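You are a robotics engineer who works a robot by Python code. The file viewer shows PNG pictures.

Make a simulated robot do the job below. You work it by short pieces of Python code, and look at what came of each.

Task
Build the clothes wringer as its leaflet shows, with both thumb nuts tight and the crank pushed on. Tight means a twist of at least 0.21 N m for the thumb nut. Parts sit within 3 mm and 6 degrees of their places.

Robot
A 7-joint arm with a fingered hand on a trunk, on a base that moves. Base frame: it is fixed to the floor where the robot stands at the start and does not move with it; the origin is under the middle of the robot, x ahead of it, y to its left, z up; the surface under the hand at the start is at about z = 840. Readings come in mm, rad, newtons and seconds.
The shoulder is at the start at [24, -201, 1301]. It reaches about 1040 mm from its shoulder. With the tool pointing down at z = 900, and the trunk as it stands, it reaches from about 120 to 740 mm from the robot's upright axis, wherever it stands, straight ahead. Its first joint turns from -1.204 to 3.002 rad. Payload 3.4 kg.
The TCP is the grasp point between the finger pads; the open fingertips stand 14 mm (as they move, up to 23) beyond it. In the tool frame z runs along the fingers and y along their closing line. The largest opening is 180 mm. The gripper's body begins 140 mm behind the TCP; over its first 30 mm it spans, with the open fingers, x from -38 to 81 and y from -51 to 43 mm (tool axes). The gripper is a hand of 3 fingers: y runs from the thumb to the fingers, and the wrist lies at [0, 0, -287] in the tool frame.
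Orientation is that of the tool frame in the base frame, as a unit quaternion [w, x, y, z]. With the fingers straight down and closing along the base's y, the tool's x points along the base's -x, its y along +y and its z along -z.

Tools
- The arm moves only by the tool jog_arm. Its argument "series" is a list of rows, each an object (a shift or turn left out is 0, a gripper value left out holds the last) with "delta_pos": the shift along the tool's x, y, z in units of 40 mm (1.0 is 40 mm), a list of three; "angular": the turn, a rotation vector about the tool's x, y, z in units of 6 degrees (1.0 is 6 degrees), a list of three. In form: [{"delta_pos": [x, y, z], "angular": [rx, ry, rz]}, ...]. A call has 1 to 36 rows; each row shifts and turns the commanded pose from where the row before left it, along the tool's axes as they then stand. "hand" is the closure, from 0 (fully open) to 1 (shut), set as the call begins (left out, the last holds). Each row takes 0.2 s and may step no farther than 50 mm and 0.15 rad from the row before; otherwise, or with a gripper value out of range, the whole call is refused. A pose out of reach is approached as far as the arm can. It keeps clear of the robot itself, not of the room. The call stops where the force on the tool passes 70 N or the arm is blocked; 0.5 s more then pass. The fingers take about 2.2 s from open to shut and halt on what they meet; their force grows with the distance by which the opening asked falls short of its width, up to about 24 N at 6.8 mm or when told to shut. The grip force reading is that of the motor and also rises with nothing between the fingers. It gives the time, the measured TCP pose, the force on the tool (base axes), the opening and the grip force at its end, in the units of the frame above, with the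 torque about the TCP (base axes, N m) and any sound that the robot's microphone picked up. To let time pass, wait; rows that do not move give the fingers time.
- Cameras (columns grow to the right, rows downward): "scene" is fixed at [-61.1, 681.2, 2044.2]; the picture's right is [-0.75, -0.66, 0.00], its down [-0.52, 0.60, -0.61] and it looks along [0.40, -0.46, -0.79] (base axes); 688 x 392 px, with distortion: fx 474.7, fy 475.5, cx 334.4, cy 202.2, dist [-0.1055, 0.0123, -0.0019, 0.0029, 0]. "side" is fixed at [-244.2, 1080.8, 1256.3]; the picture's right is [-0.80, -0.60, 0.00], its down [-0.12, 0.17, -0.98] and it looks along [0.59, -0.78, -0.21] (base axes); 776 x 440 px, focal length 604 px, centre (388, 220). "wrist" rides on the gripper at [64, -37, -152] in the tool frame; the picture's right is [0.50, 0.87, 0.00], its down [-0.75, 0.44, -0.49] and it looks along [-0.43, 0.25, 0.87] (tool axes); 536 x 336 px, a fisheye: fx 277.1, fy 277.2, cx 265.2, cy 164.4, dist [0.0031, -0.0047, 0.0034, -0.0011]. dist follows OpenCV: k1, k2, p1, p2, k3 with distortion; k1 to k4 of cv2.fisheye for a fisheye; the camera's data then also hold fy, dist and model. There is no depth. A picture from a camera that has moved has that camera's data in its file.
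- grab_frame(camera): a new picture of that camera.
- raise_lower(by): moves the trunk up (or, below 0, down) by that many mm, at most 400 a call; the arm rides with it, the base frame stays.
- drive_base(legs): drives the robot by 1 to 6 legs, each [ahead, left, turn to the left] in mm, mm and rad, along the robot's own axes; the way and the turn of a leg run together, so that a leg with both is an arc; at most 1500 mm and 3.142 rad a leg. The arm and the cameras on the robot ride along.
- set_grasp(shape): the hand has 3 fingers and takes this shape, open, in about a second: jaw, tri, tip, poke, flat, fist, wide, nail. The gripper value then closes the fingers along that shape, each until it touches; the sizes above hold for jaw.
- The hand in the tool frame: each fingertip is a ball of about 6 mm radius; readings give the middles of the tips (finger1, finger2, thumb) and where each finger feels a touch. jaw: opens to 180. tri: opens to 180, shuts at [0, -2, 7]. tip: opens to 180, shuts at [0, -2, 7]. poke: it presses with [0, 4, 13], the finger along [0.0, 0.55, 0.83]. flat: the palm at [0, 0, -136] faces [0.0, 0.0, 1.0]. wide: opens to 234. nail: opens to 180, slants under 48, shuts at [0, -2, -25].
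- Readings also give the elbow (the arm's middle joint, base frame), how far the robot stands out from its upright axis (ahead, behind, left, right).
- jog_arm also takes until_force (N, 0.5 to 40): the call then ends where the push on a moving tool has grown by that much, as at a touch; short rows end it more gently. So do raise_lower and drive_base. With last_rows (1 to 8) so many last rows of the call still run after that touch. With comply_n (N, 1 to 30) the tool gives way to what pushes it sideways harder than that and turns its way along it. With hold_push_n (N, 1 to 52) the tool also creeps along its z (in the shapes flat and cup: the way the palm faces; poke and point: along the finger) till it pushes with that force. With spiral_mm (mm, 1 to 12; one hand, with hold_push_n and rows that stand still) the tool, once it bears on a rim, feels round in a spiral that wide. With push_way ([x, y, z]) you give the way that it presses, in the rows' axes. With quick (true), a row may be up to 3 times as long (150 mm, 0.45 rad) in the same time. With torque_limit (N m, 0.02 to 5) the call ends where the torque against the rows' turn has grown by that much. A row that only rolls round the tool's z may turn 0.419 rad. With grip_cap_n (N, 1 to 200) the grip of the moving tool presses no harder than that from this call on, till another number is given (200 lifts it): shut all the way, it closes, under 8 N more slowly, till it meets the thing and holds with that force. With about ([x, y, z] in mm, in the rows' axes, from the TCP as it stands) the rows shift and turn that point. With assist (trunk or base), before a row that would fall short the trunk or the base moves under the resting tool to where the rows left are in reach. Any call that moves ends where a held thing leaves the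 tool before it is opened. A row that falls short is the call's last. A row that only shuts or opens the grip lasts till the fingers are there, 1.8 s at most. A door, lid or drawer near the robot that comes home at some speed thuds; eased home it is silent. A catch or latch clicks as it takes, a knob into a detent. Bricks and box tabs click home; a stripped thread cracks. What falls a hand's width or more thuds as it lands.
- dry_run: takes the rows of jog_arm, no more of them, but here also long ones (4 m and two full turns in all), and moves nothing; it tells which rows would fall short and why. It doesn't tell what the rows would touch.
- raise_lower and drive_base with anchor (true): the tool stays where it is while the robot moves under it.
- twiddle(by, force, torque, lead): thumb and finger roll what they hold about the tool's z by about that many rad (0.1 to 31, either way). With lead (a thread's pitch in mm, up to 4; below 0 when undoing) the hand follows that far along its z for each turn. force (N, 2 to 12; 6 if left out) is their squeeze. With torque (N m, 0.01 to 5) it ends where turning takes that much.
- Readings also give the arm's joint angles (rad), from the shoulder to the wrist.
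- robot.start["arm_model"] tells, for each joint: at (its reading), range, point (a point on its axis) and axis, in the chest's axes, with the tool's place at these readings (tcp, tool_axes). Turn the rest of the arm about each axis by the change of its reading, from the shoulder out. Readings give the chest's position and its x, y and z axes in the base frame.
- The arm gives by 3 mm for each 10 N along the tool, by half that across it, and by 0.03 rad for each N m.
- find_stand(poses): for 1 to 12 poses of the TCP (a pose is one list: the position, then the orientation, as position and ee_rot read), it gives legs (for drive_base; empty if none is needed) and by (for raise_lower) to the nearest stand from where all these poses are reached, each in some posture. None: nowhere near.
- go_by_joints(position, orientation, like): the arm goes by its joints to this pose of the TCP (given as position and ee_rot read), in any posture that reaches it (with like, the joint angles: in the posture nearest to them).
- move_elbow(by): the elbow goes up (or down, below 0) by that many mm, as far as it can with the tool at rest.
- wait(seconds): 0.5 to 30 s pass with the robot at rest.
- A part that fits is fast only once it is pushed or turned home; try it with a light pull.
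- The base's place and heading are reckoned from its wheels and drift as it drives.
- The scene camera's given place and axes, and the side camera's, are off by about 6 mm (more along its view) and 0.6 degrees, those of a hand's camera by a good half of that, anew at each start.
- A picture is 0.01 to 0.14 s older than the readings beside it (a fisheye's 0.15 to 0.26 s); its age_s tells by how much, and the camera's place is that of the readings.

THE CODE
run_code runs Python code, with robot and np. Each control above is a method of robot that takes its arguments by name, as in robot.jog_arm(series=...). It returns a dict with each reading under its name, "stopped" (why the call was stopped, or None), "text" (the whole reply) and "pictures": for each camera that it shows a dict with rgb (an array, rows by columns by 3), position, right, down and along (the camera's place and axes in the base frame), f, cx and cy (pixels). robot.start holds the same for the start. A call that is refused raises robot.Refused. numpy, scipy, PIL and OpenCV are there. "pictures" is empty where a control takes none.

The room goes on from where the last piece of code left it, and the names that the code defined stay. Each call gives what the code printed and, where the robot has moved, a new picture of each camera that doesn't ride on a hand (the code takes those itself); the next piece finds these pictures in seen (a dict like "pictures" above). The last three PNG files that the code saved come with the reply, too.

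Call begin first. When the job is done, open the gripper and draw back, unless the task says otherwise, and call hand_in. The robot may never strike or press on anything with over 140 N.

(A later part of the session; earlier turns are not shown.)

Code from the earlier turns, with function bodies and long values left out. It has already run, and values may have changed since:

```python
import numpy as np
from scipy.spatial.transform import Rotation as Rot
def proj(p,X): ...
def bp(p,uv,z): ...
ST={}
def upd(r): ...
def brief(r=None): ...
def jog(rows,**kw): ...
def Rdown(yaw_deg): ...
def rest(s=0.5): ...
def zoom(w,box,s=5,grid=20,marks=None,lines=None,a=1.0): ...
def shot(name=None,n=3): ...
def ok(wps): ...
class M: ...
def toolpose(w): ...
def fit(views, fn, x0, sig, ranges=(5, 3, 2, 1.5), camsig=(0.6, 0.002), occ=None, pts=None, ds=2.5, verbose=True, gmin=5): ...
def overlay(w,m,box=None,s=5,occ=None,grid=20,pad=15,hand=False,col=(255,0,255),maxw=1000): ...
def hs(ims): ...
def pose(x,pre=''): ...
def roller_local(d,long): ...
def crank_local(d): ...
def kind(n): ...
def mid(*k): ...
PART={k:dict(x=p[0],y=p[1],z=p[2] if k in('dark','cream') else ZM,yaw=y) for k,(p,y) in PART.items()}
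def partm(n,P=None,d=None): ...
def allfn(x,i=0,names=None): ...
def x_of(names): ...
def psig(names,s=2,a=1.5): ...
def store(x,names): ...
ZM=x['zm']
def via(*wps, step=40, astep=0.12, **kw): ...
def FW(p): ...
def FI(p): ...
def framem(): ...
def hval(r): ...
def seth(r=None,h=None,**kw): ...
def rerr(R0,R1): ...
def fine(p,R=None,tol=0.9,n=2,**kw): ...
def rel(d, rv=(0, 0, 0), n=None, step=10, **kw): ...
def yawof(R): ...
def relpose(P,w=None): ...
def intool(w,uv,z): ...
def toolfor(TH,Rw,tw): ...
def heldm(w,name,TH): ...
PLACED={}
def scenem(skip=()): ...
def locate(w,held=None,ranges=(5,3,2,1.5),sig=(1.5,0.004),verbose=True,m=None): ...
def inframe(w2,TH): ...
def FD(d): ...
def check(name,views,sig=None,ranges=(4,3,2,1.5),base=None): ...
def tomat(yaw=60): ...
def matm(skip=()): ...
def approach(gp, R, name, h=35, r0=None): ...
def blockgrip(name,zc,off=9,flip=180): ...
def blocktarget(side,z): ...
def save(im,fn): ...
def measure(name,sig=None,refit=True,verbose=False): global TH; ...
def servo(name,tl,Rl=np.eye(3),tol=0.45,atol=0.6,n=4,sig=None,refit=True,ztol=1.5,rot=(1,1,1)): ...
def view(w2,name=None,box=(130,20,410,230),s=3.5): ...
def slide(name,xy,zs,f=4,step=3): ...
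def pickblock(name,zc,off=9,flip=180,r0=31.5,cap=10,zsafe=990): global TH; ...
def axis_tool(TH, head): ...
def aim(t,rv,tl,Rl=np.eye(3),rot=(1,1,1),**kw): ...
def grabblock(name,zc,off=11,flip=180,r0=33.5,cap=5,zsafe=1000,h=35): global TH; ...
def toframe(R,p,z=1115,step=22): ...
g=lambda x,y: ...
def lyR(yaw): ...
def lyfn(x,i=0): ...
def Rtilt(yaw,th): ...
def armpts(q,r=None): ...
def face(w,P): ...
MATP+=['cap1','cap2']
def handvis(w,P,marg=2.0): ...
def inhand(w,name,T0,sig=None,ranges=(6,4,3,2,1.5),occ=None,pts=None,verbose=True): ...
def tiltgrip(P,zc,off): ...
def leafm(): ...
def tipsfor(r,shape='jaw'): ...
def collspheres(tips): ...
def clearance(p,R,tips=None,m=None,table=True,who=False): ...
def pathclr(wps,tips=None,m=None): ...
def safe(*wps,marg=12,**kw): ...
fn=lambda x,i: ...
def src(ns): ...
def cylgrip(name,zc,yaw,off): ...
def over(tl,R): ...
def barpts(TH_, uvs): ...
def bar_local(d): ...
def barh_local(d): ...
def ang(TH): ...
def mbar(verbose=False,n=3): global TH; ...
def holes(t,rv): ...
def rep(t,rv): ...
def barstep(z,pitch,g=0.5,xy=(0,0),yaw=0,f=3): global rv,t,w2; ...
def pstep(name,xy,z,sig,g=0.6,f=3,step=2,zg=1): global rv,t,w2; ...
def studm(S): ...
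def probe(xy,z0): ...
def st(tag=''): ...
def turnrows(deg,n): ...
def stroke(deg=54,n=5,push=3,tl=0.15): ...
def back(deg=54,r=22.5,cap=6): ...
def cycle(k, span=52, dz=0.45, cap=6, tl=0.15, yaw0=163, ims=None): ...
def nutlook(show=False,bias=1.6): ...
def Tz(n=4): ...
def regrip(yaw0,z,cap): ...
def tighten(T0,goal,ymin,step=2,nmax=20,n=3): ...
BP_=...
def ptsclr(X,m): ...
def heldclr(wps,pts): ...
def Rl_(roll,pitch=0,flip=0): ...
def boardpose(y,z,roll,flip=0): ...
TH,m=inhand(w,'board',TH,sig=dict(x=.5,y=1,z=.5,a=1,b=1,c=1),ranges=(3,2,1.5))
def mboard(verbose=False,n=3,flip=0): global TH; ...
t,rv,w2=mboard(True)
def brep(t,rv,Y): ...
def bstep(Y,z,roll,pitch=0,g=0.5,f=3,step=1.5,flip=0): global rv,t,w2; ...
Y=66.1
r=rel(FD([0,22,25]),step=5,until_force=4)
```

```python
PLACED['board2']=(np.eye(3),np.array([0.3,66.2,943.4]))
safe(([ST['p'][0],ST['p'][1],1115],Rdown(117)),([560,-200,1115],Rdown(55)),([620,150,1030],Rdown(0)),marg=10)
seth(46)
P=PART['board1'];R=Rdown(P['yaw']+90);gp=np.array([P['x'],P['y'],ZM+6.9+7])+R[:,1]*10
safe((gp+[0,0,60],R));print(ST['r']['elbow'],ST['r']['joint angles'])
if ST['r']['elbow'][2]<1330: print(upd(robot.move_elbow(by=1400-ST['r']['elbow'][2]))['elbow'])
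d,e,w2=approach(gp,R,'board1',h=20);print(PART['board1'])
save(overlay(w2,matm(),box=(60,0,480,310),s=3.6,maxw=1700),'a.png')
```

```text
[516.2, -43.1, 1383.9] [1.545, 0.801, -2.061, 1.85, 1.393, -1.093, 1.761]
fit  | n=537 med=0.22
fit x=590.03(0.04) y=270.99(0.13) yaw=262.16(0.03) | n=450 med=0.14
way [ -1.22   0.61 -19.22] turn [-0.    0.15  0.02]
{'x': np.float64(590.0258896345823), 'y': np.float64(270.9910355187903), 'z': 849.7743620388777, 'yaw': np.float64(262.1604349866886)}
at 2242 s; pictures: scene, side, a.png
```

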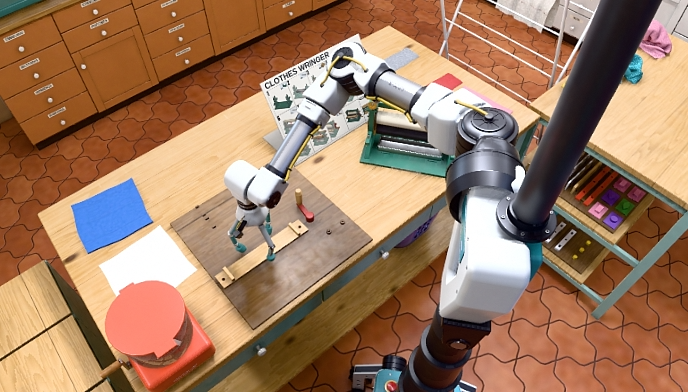

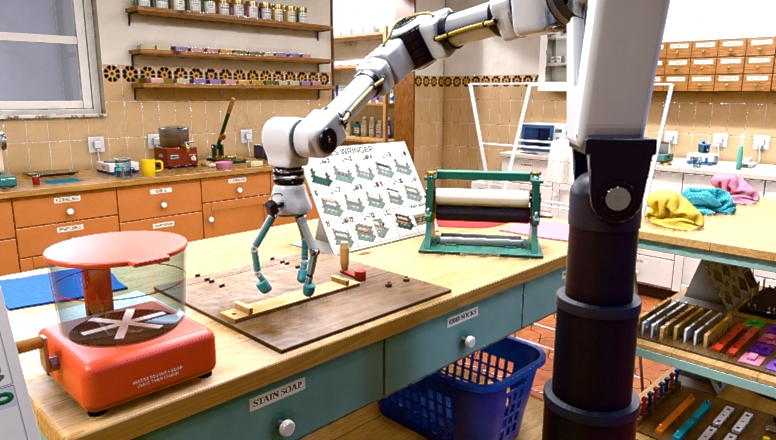

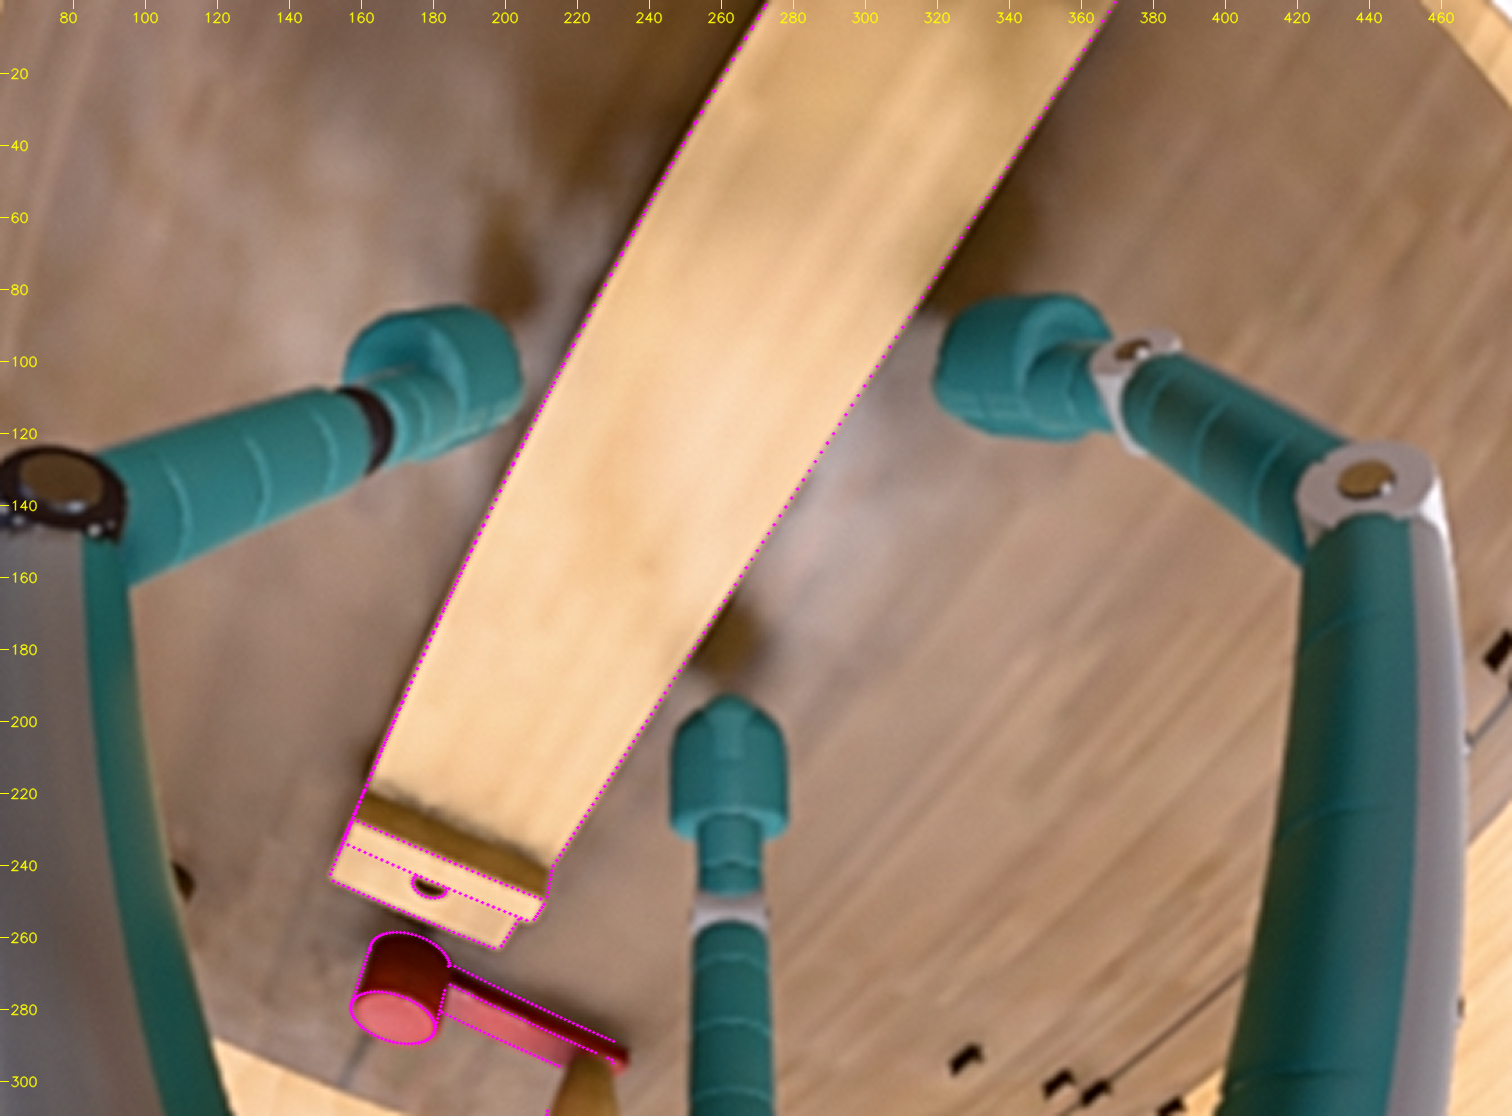

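```python
PART['board1']['yaw']-=180
r=rel(d+[0,0,3],e,step=4,until_force=3);brief()
r=jog([{}]*12,hold_push_n=5);brief();print(r['fingertips'],r.get('touch'))
w=shot('g0');_,(w2,)=fit([w],lambda x,i:matm(),{},{},camsig=(1.5,0.003),ds=2);T0=relpose(PART['board1'],w2);print(T0[1],ang(T0))
r=jog([{}]*12,hand=1.0,grip_cap_n=5,hold_push_n=5);brief();print(r['fingertips'],r.get('touch'))
tc=r['touch'];T0=(T0[0],np.array([T0[1][0],(tc[0][1]+tc[1][1])/4+tc[2][1]/2,T0[1][2]]))
w=shot('g');TH,m=inhand(w,'board',T0,sig=dict(x=.5,y=2,z=.4,a=.3,b=.3,c=2),ranges=(4,3,2,1.5));print(TH[1],ang(TH));TB0=TH[1].copy()
rel([0,0,6],step=3)
for i in range(3):
    rest(3);w=shot('g2');TH,m=inhand(w,'board',TH,sig=dict(x=.3,y=1,z=.5,a=1,b=1,c=1),ranges=(3,2,1.5));print(TH[1],ang(TH),ST['r']['mean force'],ST['r']['fingertips'],ST['r'].get('touch'),ST['r']['finger_force'])
save(overlay(w,m,box=(100,0,400,290),s=3,maxw=1700),'a.png')
```

```text
t=2243.1 p=[598.9, 269.2, 867.1] z=[ 0.  0. -1.] y=[ 0.99 -0.14  0.  ] F=[0.6, 0.6, 0.4] T=[0.01, -0.03, 0.03] w=79.4 ff=0.1 {"joints allow a turn about the tool's z of": [1.222, -4.712]}
t=2246.2 p=[599.5, 269.6, 863.4] z=[-0.  0. -1.] y=[ 0.99 -0.13 -0.  ] F=[-1.0, -0.9, 5.4] T=[0.13, -0.16, -0.03] w=79.8 ff=0.0 {'mean force': [-0.57, -0.58, 4.3], 'touch': [[40.6, 23.4, 14.1], [-42.6, 23.7, 15.6], None], "joints allow a turn about the tool's z of": [1.222, -4.712]}
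[[40.1, 23.3, 6.5], [-39.8, 25.6, 7.4], [0.2, -45.6, 7.4]] [[40.6, 23.4, 14.1], [-42.6, 23.7, 15.6], None]
fit  | n=509 med=0.18
[ -1.39 -10.26  14.36] [-0.02  0.07  0.48]
t=2249.9 p=[600.7, 270.0, 863.3] z=[-0.  0. -1.] y=[ 0.99 -0.13 -0.  ] F=[0.1, 0.1, 5.3] T=[0.02, -0.06, 0.03] w=62.4 ff=5.2 {'mean force': [0.87, 0.69, 4.44], 'touch': [[28.2, 15.6, 10.1], [-27.5, 14.6, 8.8], [-0.4, -36.7, 7.7]], "joints allow a turn about the tool's z of": [1.222, -4.712]}
[[28.7, 18.2, 6.6], [-27.3, 17.0, 7.3], [-0.6, -40.5, 7.5]] [[28.2, 15.6, 10.1], [-27.5, 14.6, 8.8], [-0.4, -36.7, 7.7]]
fit x=-0.74(0.35) y=-0.89(0.05) z=-0.62(0.21) a=0.09(0.24) b=-0.06(0.12) c=0.13(0.04) | n=307 med=0.13
[ -2.13 -11.69  13.74] [0.07 0.   0.61]
fit x=-0.15(0.26) y=-0.47(0.05) z=0.29(0.22) a=0.51(0.37) b=-0.15(0.12) c=0.11(0.04) | n=307 med=0.13
[ -2.28 -12.16  14.04] [ 0.58 -0.15  0.72] [0.4, -0.01, -1.32] [[28.1, 17.2, 7.1], [-27.9, 17.0, 6.3], [-0.6, -40.5, 7.5]] [[27.8, 13.4, 7.2], [-27.4, 11.7, 7.1], [0.0, -37.1, 7.1]] 4.5
fit x=-0.09(0.26) y=-0.09(0.05) z=-0.11(0.22) a=-0.27(0.36) b=0.87(0.12) c=0.19(0.04) | n=302 med=0.11
[ -2.37 -12.25  13.92] [0.31 0.72 0.9 ] [-0.18, -0.17, -1.04] [[28.2, 16.8, 5.9], [-27.9, 17.0, 6.3], [-0.1, -41.9, 6.8]] [[28.1, 13.0, 6.4], [-28.6, 12.3, 7.1], [-0.2, -37.9, 6.3]] 5.5
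fit x=-0.09(0.26) y=-0.01(0.05) z=-0.04(0.22) a=-0.00(0.37) b=0.05(0.12) c=-0.01(0.04) | n=301 med=0.11
[ -2.46 -12.26  13.88] [0.31 0.77 0.9 ] [-0.08, 0.34, -1.39] [[28.2, 16.8, 5.9], [-27.9, 17.0, 6.3], [-0.1, -41.9, 6.8]] [[28.1, 12.5, 6.2], [-28.9, 12.1, 6.7], [-0.4, -37.5, 6.7]] 5.0
at 2262 s; pictures: scene, side, a.png
```

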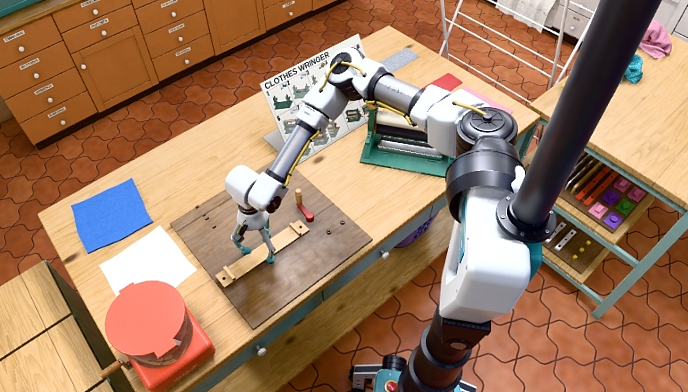

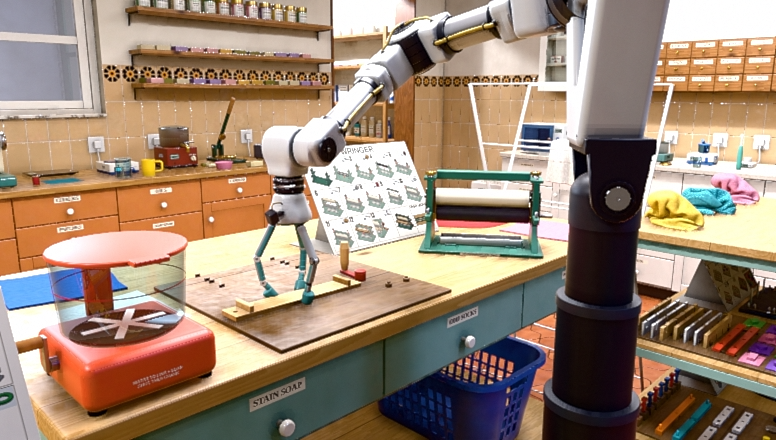

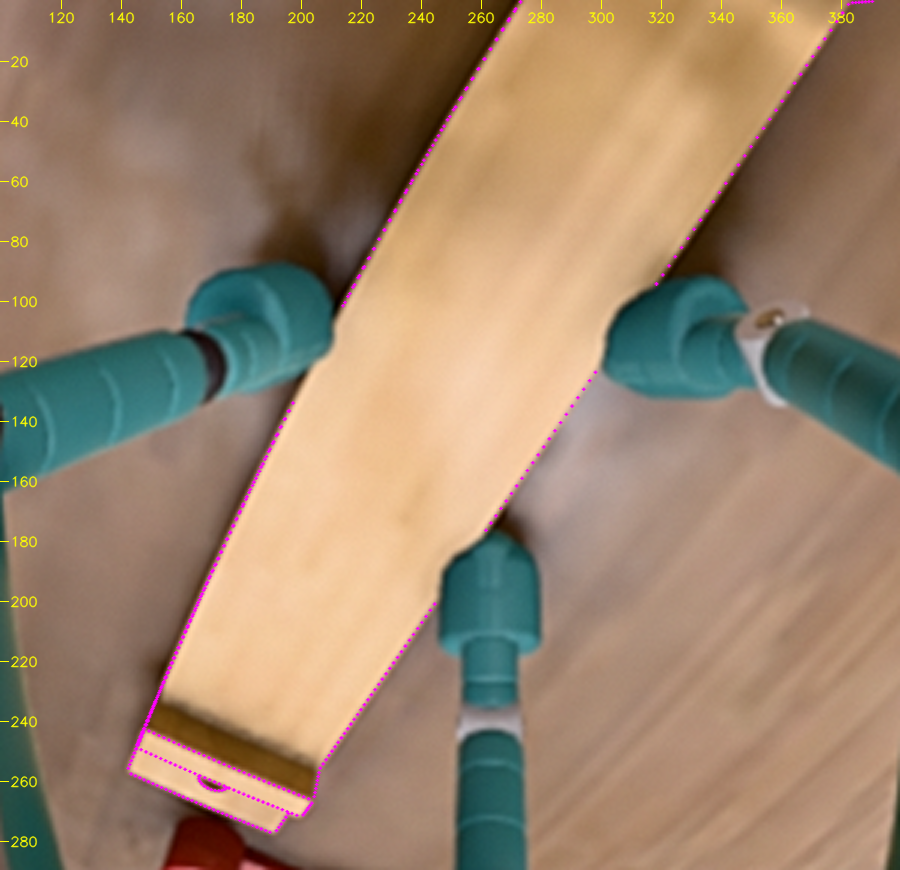

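```python
MATP[:]=['crank'];TB0[0]=-2.2
wps=[(ST['p']+[0,3,100],None),([560,50,990],Rdown(-25)),boardpose(-160,985,2,180),boardpose(-82,975,5.5,180)]
print(pathclr(wps),heldclr(wps,BP_),ok(wps),yawof(wps[-1][1]))
if pathclr(wps).min()>10 and heldclr(wps,BP_).min()>10:
    via(*wps[:3],step=14,astep=0.04);w=shot('g2');TH,m=inhand(w,'board',TH,sig=dict(x=.3,y=1,z=.5,a=1,b=1,c=1),ranges=(3,2,1.5));print(TH[1],ang(TH),ST['r']['elbow'])
    via(boardpose(-82,975,5.5,180),step=10,astep=0.04);rest(1)
    t,rv,w2=mboard(True,flip=180);print(t,rv,TH[1],ang(TH),ST['r']['elbow'])
    save(view(w2,'board',box=(60,0,480,310),s=3.6),'a.png')
```

```text
[109.94  44.27  53.79  23.75] [18.23 47.14 53.23 19.54] True -62.086267724872435
t=2269.8 p=[495.9, -89.2, 996.8] z=[ 0.01 -0.02 -1.  ] y=[ 0.71 -0.7   0.02] F=[0.9, 0.3, -0.3] T=[0.01, 0.01, -0.01] w=36.9 ff=0.1 STOP:stopped in row 36: the held thing left the tool; the commanded pose is now the measured one {"joints allow a turn about the tool's z of": [1.047, -4.887], 'heard': 'thud', 'stopped in row 36': 'the held thing left the tool; the commanded pose is now the measured one'}
Traceback (most recent call last):
  File "code179", line 5, in <module>
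    via(*wps[:3],step=14,astep=0.04);w=shot('g2');TH,m=inhand(w,'board',TH,sig=dict(x=.3,y=1,z=.5,a=1,b=1,c=1),ranges=(3,2,1.5));print(TH[1],ang(TH),ST['r']['elbow'])
    ~~~^^^^^^^^^^^^^^^^^^^^^^^^^^^^^
  File "code33", line 7, in via
    if r['stopped']: brief(r); raise Exception('stopped')
                               ^^^^^^^^^^^^^^^^^^^^^^^^^^
Exception: stopped
at 2270 s; pictures: scene, side
```

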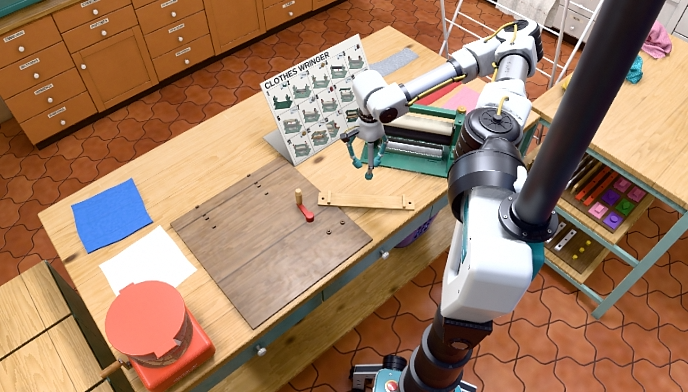

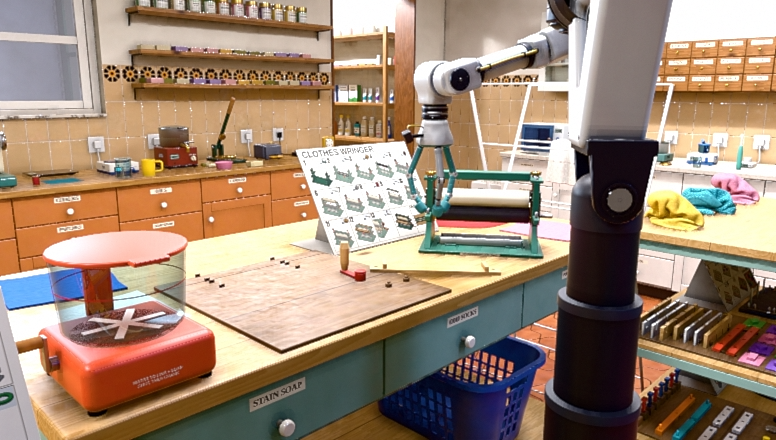

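```python
seth(60);sc=seen['scene'] if False else robot.grab_frame(camera='scene')['pictures']['scene']
a_=bp(sc,np.array([319.5,198.]),857.);b_=bp(sc,np.array([414.,203.]),848.);print(a_,b_,np.linalg.norm(a_-b_))
c=(a_+b_)/2;hd=np.degrees(np.arctan2(*(b_-a_)[1::-1]));print(c,hd)
w=shot('F1');save(zoom(w,(0,0,536,336),3),'a.png');save(zoom(sc,(280,150,450,250),8),'b.png');brief();print(ST['r']['joint angles'],ST['r']['elbow'])
```

```text
[586.85  10.05 857.  ] [ 351.53 -177.56  848.  ] 301.083040981212
[469.19 -83.75 852.5 ] -141.43569307352382
t=2274.2 p=[496.7, -87.7, 996.4] z=[ 0.01 -0.02 -1.  ] y=[ 0.71 -0.7   0.02] F=[-0.3, -0.4, 0.2] T=[0.0, -0.01, 0.03] w=108.6 ff=0.1 {'mean force': [-0.15, 0.22, -0.08]}
[1.621, 1.861, -2.061, 2.386, 1.21, -1.307, 1.885] [254.2, -333.0, 1394.4]
at 2274 s; pictures: scene, side, a.png, b.png
```

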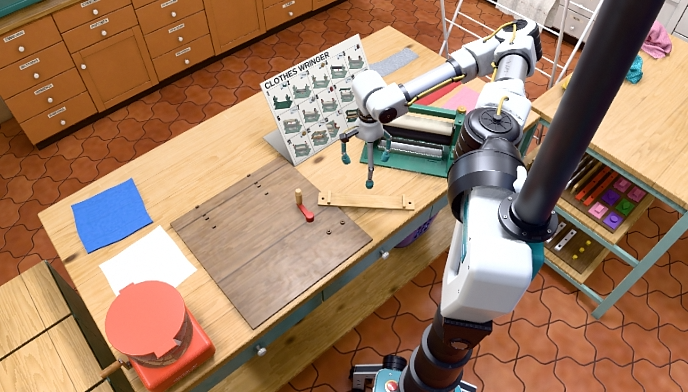

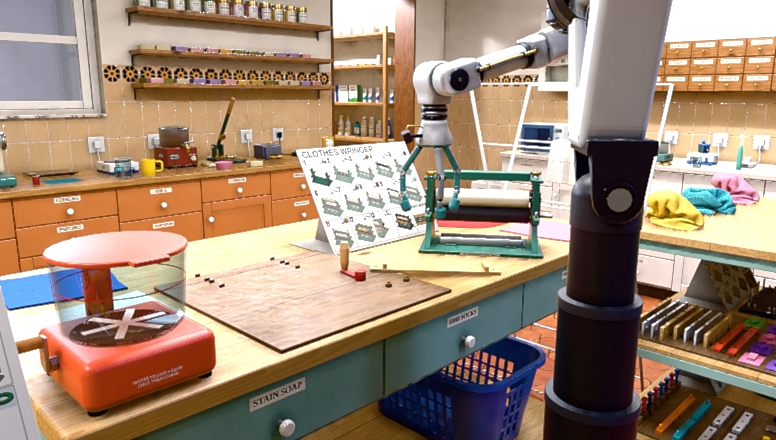

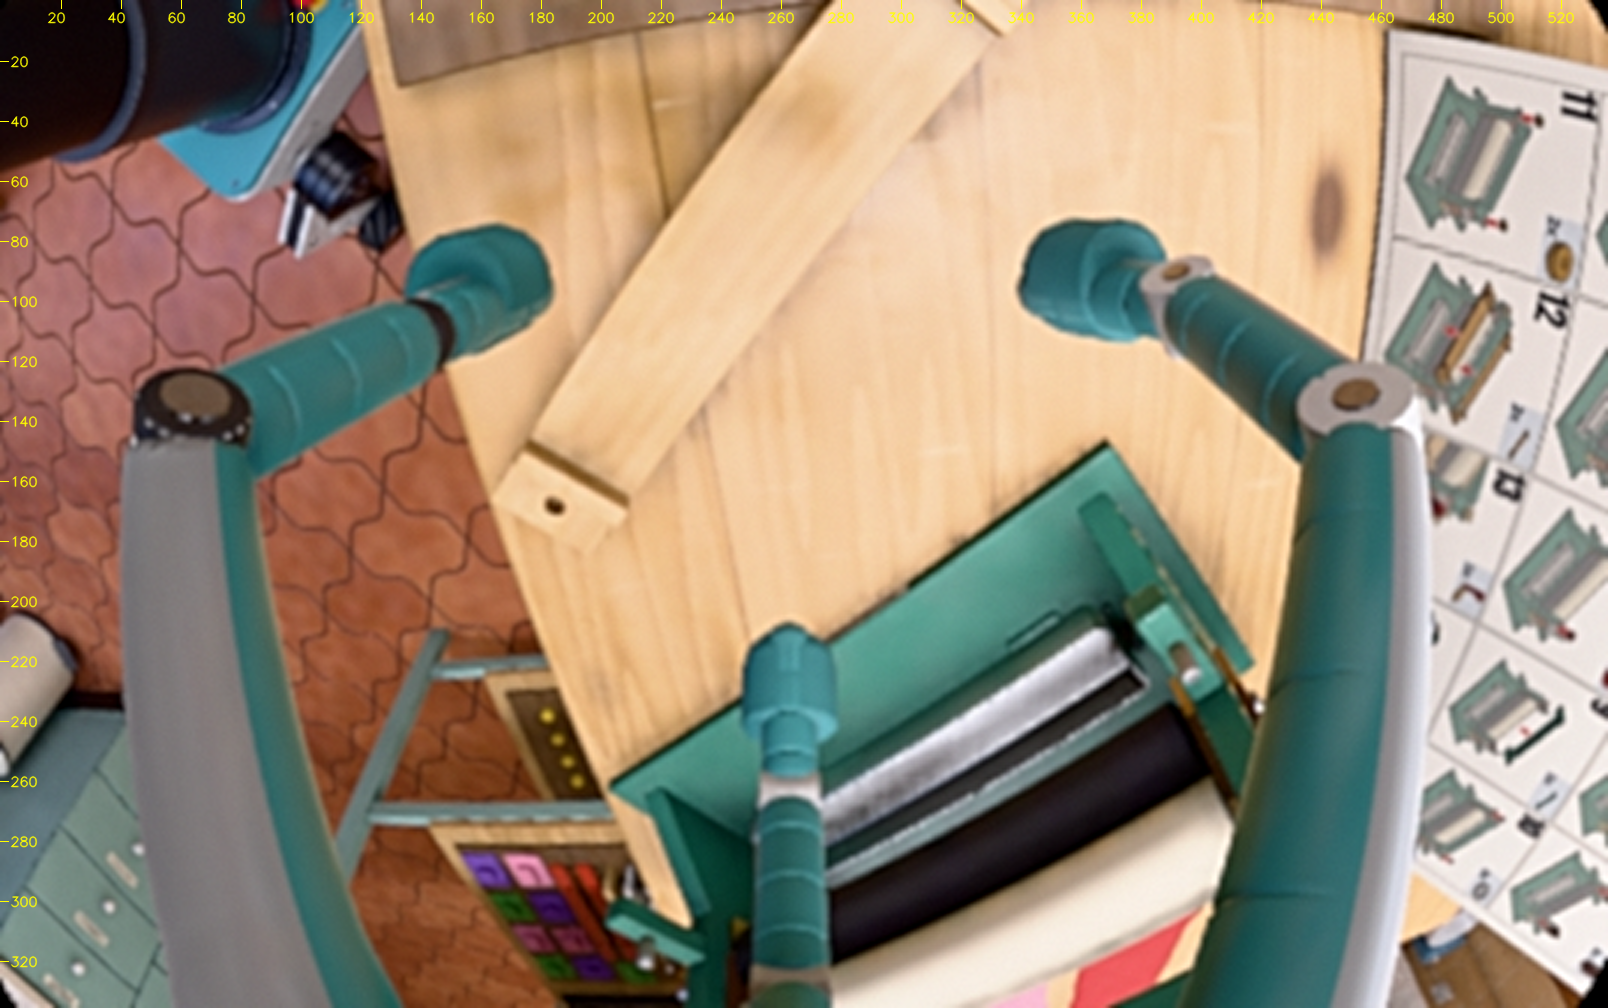

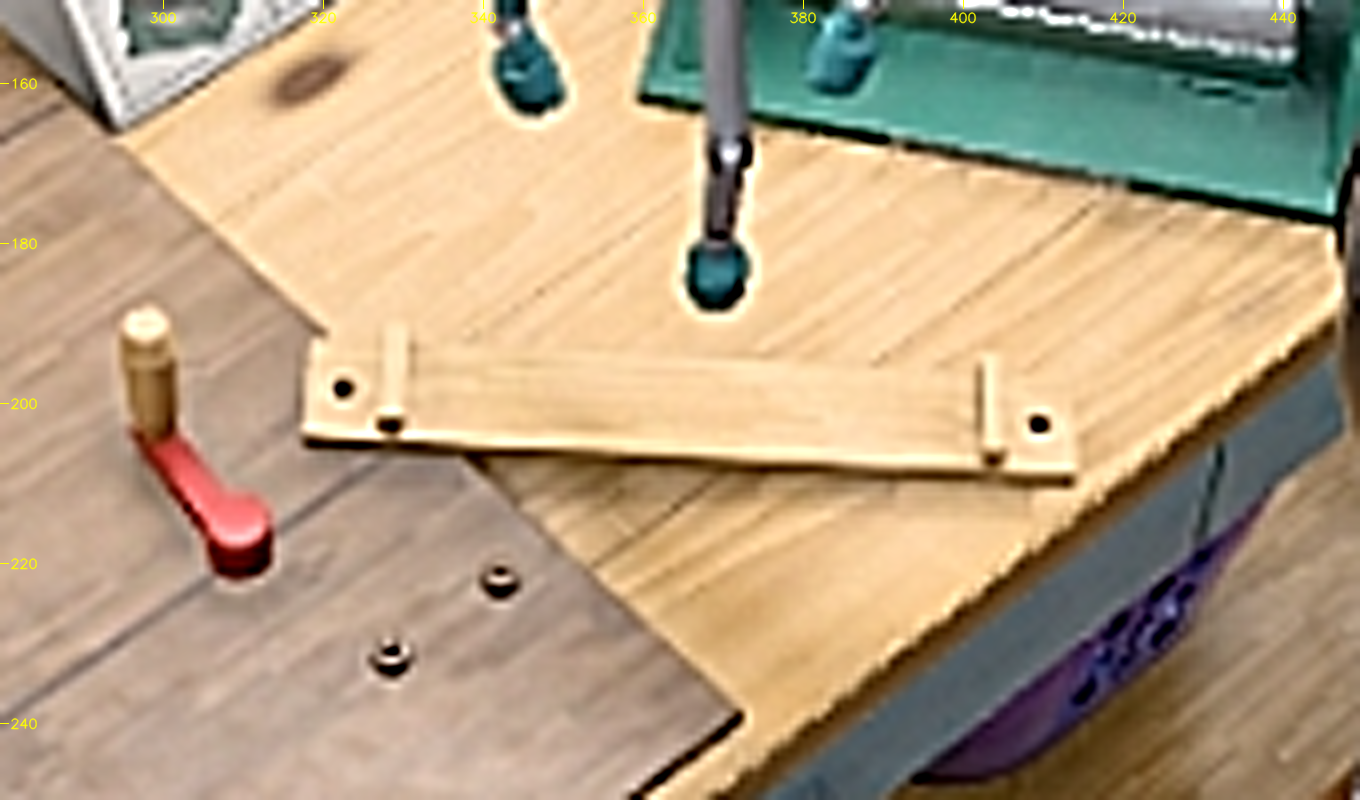

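```python
R=Rdown(-51.4);w1=w
safe(([560,-20,990],R),marg=10);rest();w2_=shot('F2')
h1=bp(w1,np.array([184.5,168.]),849.);print(h1)
P=dict(x=h1[0]+138*np.cos(np.radians(38.6)),y=h1[1]+138*np.sin(np.radians(38.6)),z=845.8,yaw=38.6,rx=0.,ry=-2.2)
save(overlay(w2_,partm('board1',P),box=(100,0,420,300),s=4,maxw=1700),'a.png');print(pose(P))
```

```text
[ 375.91 -164.44  849.  ]
(array([[ 0.78, -0.62, -0.03],
       [ 0.62,  0.78, -0.02],
       [ 0.04,  0.  ,  1.  ]]), array([483.76, -78.35, 845.8 ]))
at 2276 s; pictures: scene, side, a.png
```

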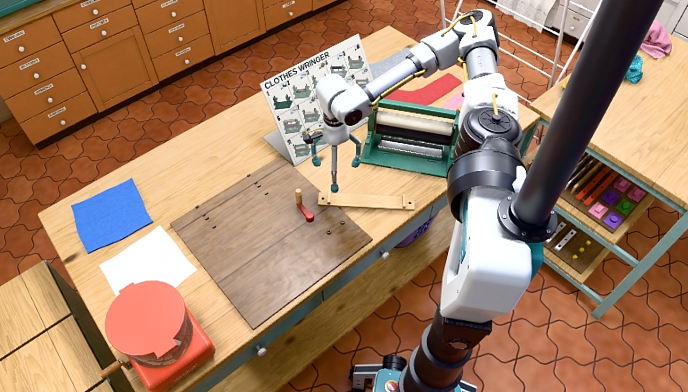

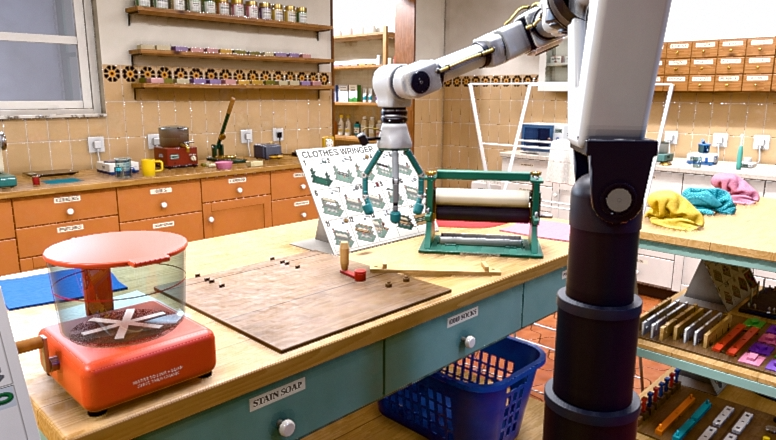

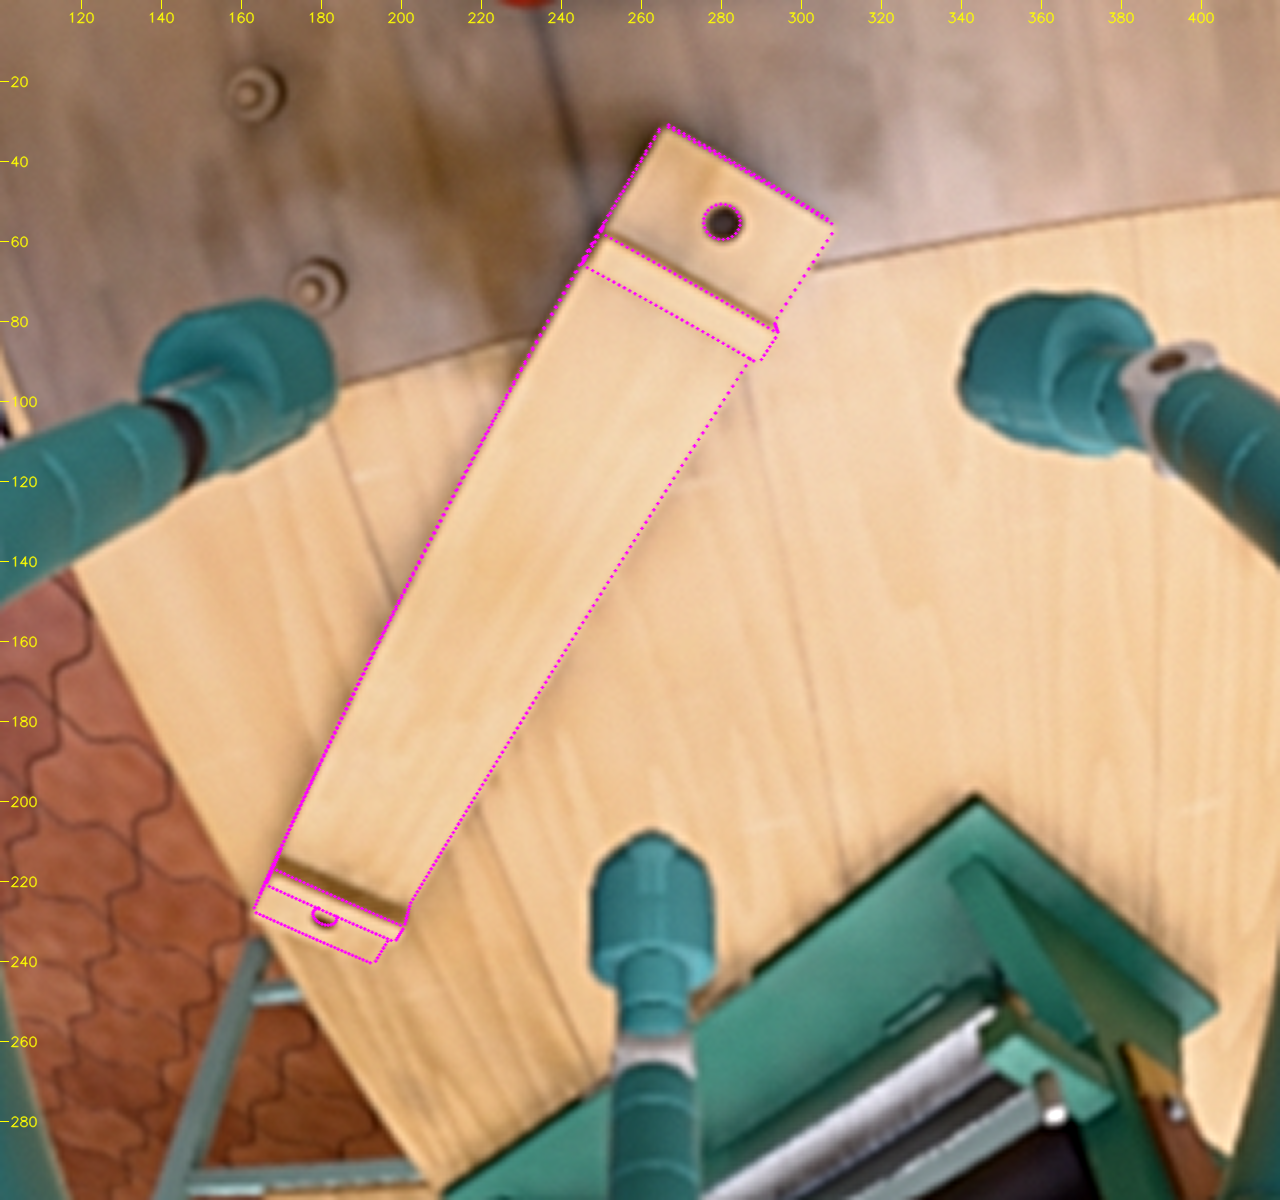

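```python
P,_=fit([w1,w2_],lambda x,i:partm('board1',x)+scenem(),P,dict(x=2,y=2,z=1,yaw=1,rx=1.5,ry=.4),ranges=(3,2,1.5),ds=2);PART['board1']=P
Rp,tp=pose(P);print([(Rp@[s*152,u*25,0]+tp)[2].round(1) for s in(-1,1) for u in(-1,1)])
R=Rp@np.diag([1,-1,-1]);gp=tp+Rp@[0,-10,3.6+7];print(gp,R[:,2],yawof(R))
seth(48);safe((gp+[0,0,60],R),marg=10);fine(gp+[0,0,20],R);print(ST['r']['elbow'])
w=shot('a_b1');T0=relpose(P,w);T1,m=inhand(w,'board',T0,sig=dict(x=1.5,y=1.5,z=1,a=.7,b=.3,c=.7),ranges=(3,2,1.5));print(T0[1],T1[1],ang(T1))
r=rel(ST['R']@(T1[1]-[0,-10,10.6]),step=4,until_force=3);rest();brief()
w=shot('g0');T1,m=inhand(w,'board',(T1[0],np.array([0,-10,10.6])),sig=dict(x=1.5,y=1.5,z=1,a=.7,b=.3,c=.7),ranges=(3,2,1.5));print(T1[1],ang(T1),relpose(P,w)[1])
save(overlay(w,m,box=(100,0,400,290),s=3.5,maxw=1700),'a.png')
```

```text
fit x=484.13(0.20) y=-78.34(0.20) z=844.79(0.41) yaw=38.46(0.05) rx=0.16(0.47) ry=-1.37(0.15) | n=3811 med=0.33
[np.float64(841.1), np.float64(841.2), np.float64(848.3), np.float64(848.5)]
[490.18 -86.35 855.36] [ 0.02  0.02 -1.  ] -51.53269032550076
[309.9, -308.5, 1400.5]
fit x=-2.85(0.52) y=0.40(0.06) z=0.30(0.30) a=0.30(0.42) b=0.05(0.17) c=0.06(0.04) | n=339 med=0.18
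[ 1.1  -9.64 29.8 ] [-1.75 -9.25 30.1 ] [ 0.35  0.58 -0.14]
t=2284.0 p=[487.7, -88.0, 856.3] z=[ 0.01  0.01 -1.  ] y=[ 0.62 -0.78 -0.  ] F=[0.0, -0.5, -0.3] T=[0.03, 0.01, -0.01] w=84.3 ff=0.0 {'mean force': [0.07, 0.01, 0.22]}
fit x=-0.12(0.51) y=0.40(0.06) z=0.62(0.26) a=0.27(0.38) b=0.23(0.15) c=-0.03(0.04) | n=330 med=0.16
[-0.12 -9.6  11.22] [ 0.62  0.81 -0.17] [ 1.01 -9.73 10.71]
at 2285 s; pictures: scene, side, a.png
```

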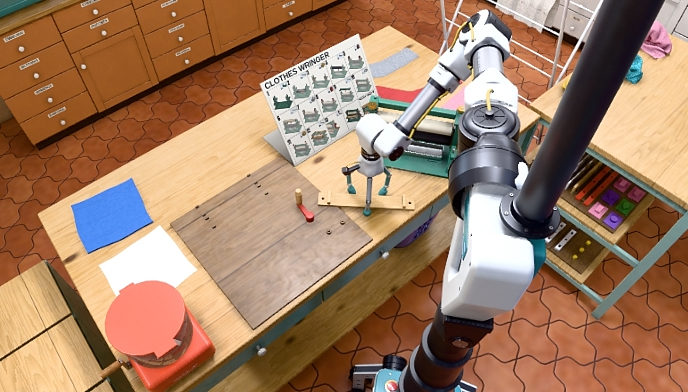

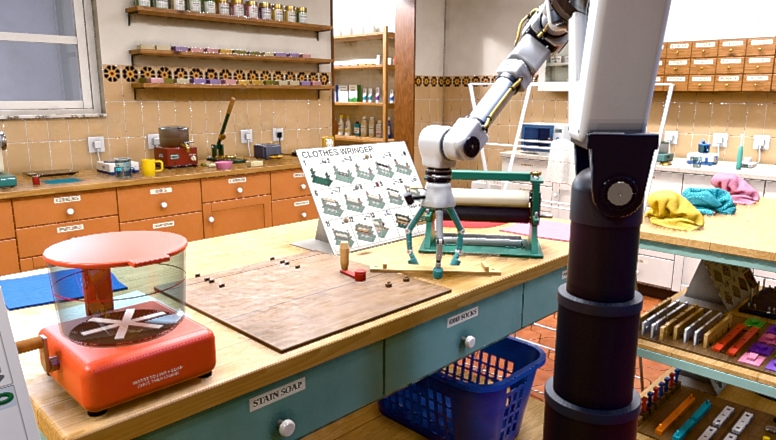

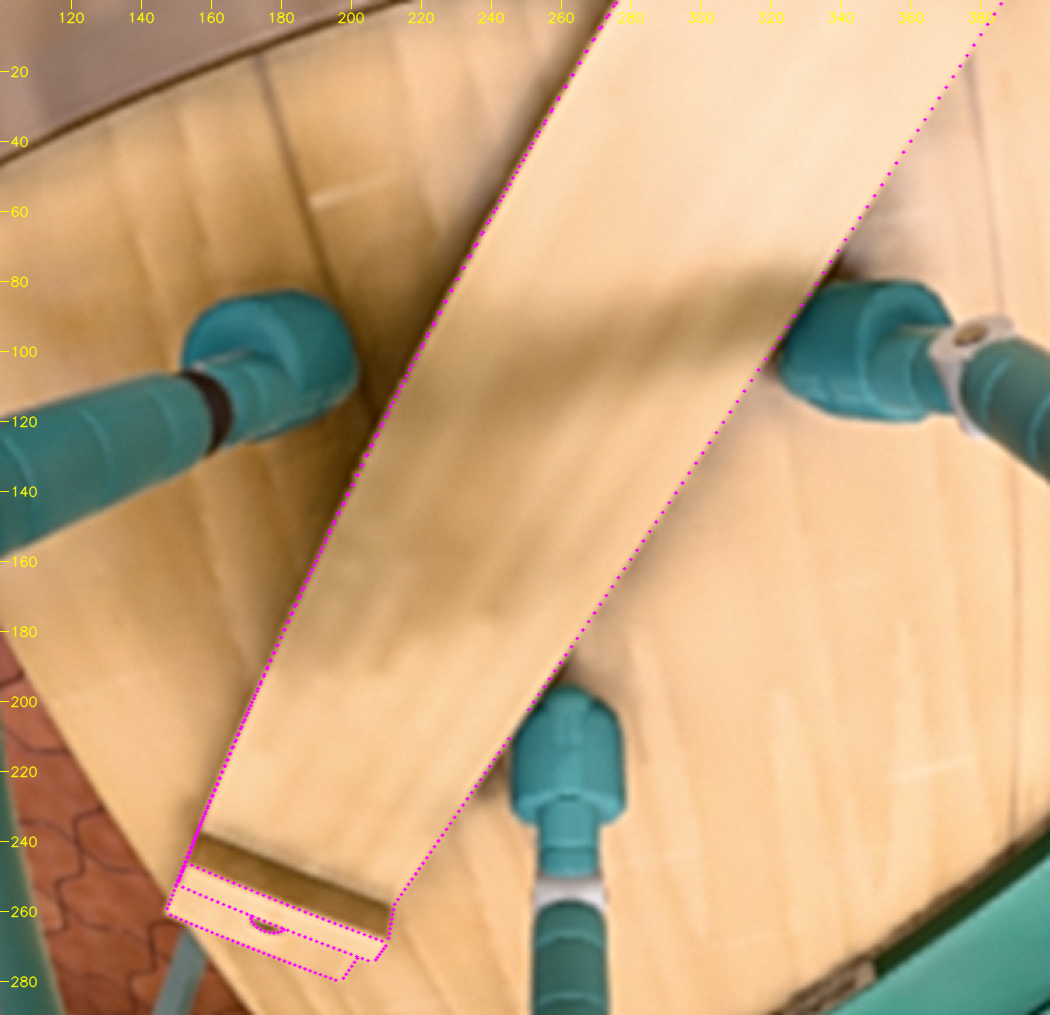

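```python
r=rel(ST['R']@[13,0,0]+[0,0,0.3],np.radians(-0.9)*ST['R'][:,1]*-1,step=4,until_force=3);rest();brief()
w=shot('g0');T0=relpose(dict(P,ry=-2.2,z=845.7),w);print(T0[1],ang(T0))
T1,m=inhand(w,'board',(T0[0],T0[1]+[-1,0,0]),sig=dict(x=2,y=1.5,z=1,a=.7,b=.7,c=.7),ranges=(3,2,1.5));print(T1[1],ang(T1))
save(overlay(w,m,box=(100,0,420,300),s=3.5,maxw=1700),'a.png')
```

```text
t=2286.4 p=[499.1, -79.6, 855.4] z=[ 0.02  0.02 -1.  ] y=[ 0.62 -0.79 -0.  ] F=[-0.4, 0.3, 0.0] T=[-0.05, 0.05, 0.0] w=84.3 ff=0.0 {'mean force': [-0.49, -0.35, 0.18], 'touch': [None, [-44.9, 22.5, 15.6], None]}
[-11.31 -10.56   9.58] [-0.06  0.58 -0.15]
fit x=-1.30(0.36) y=0.44(0.05) z=1.00(0.21) a=0.45(0.37) b=-0.44(0.14) c=-0.06(0.04) | n=349 med=0.16
[-13.61 -10.12  10.58] [ 0.39  0.14 -0.21]
at 2287 s; pictures: scene, side, a.png
```

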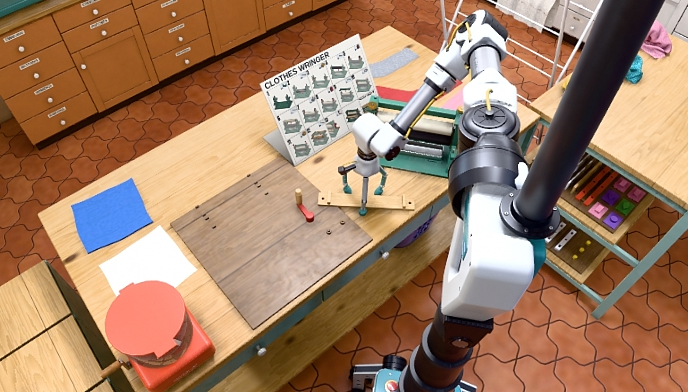

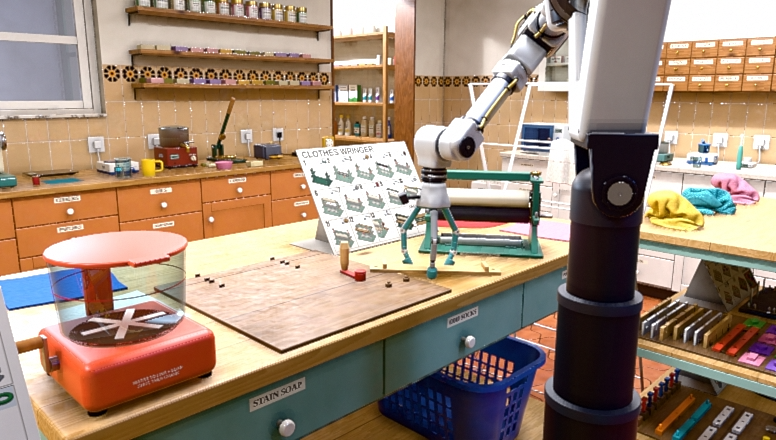

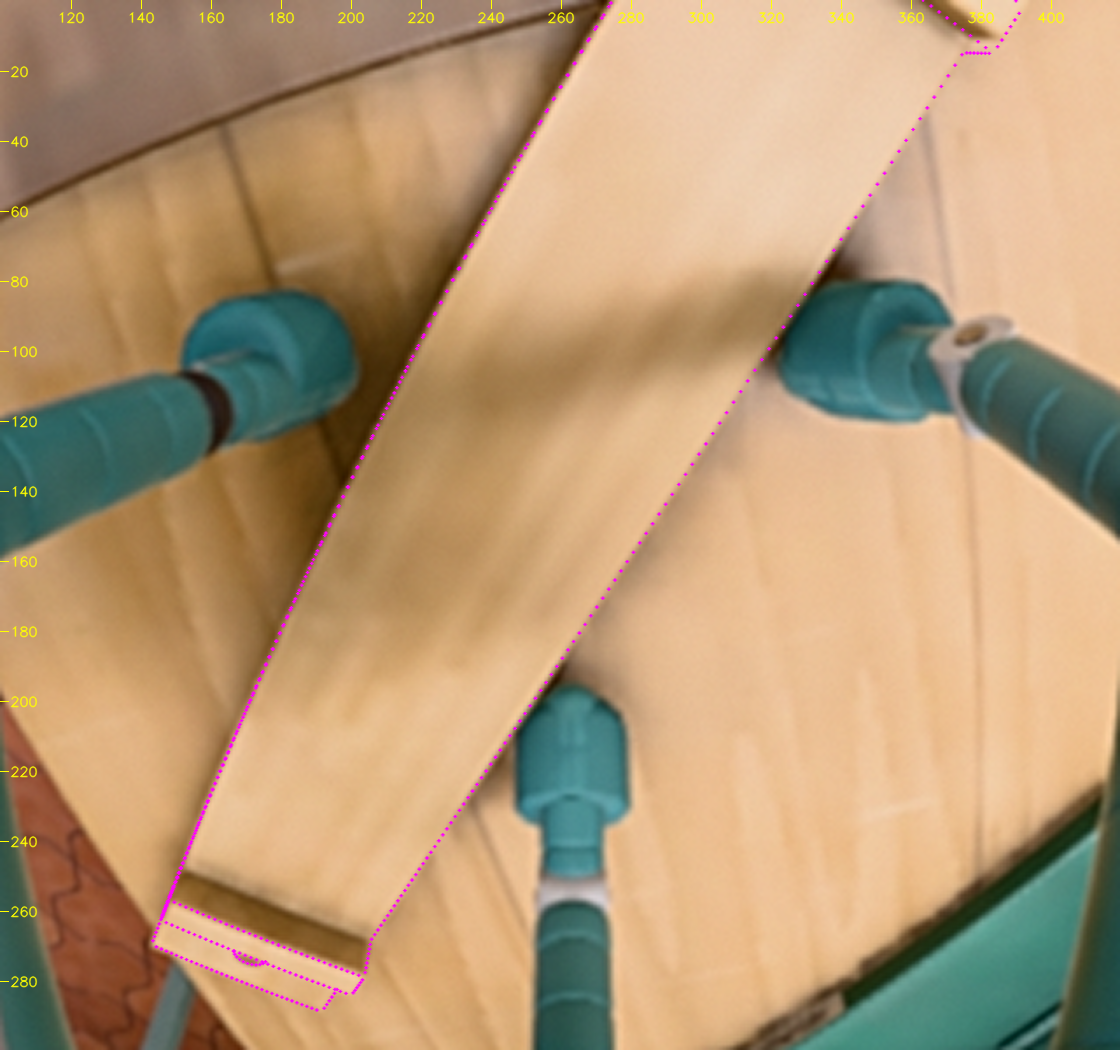

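```python
save(hs([overlay(w,m,box=(335,-5,405,40),s=12),zoom(w,(335,-5,405,40),12)]),'a.png')
p,Rt=toolpose(w)
for q in([113.3,-25,20.3],[113.3,0,20.3],[113.3,-25,8.4],[113.3,0,8.4],[122.5,-25,20.3]):
    print(q,proj(w,(p+Rt@(T1[0]@np.array(q)+T1[1]))[None]))
```

```text
[113.3, -25, 20.3] [[383.26  14.81]]
[113.3, 0, 20.3] [[344.13 -13.9 ]]
[113.3, -25, 8.4] [[374.65  14.63]]
[113.3, 0, 8.4] [[337.89 -11.62]]
[122.5, -25, 20.3] [[391.91   1.43]]
at 2287 s; pictures: a.png
```

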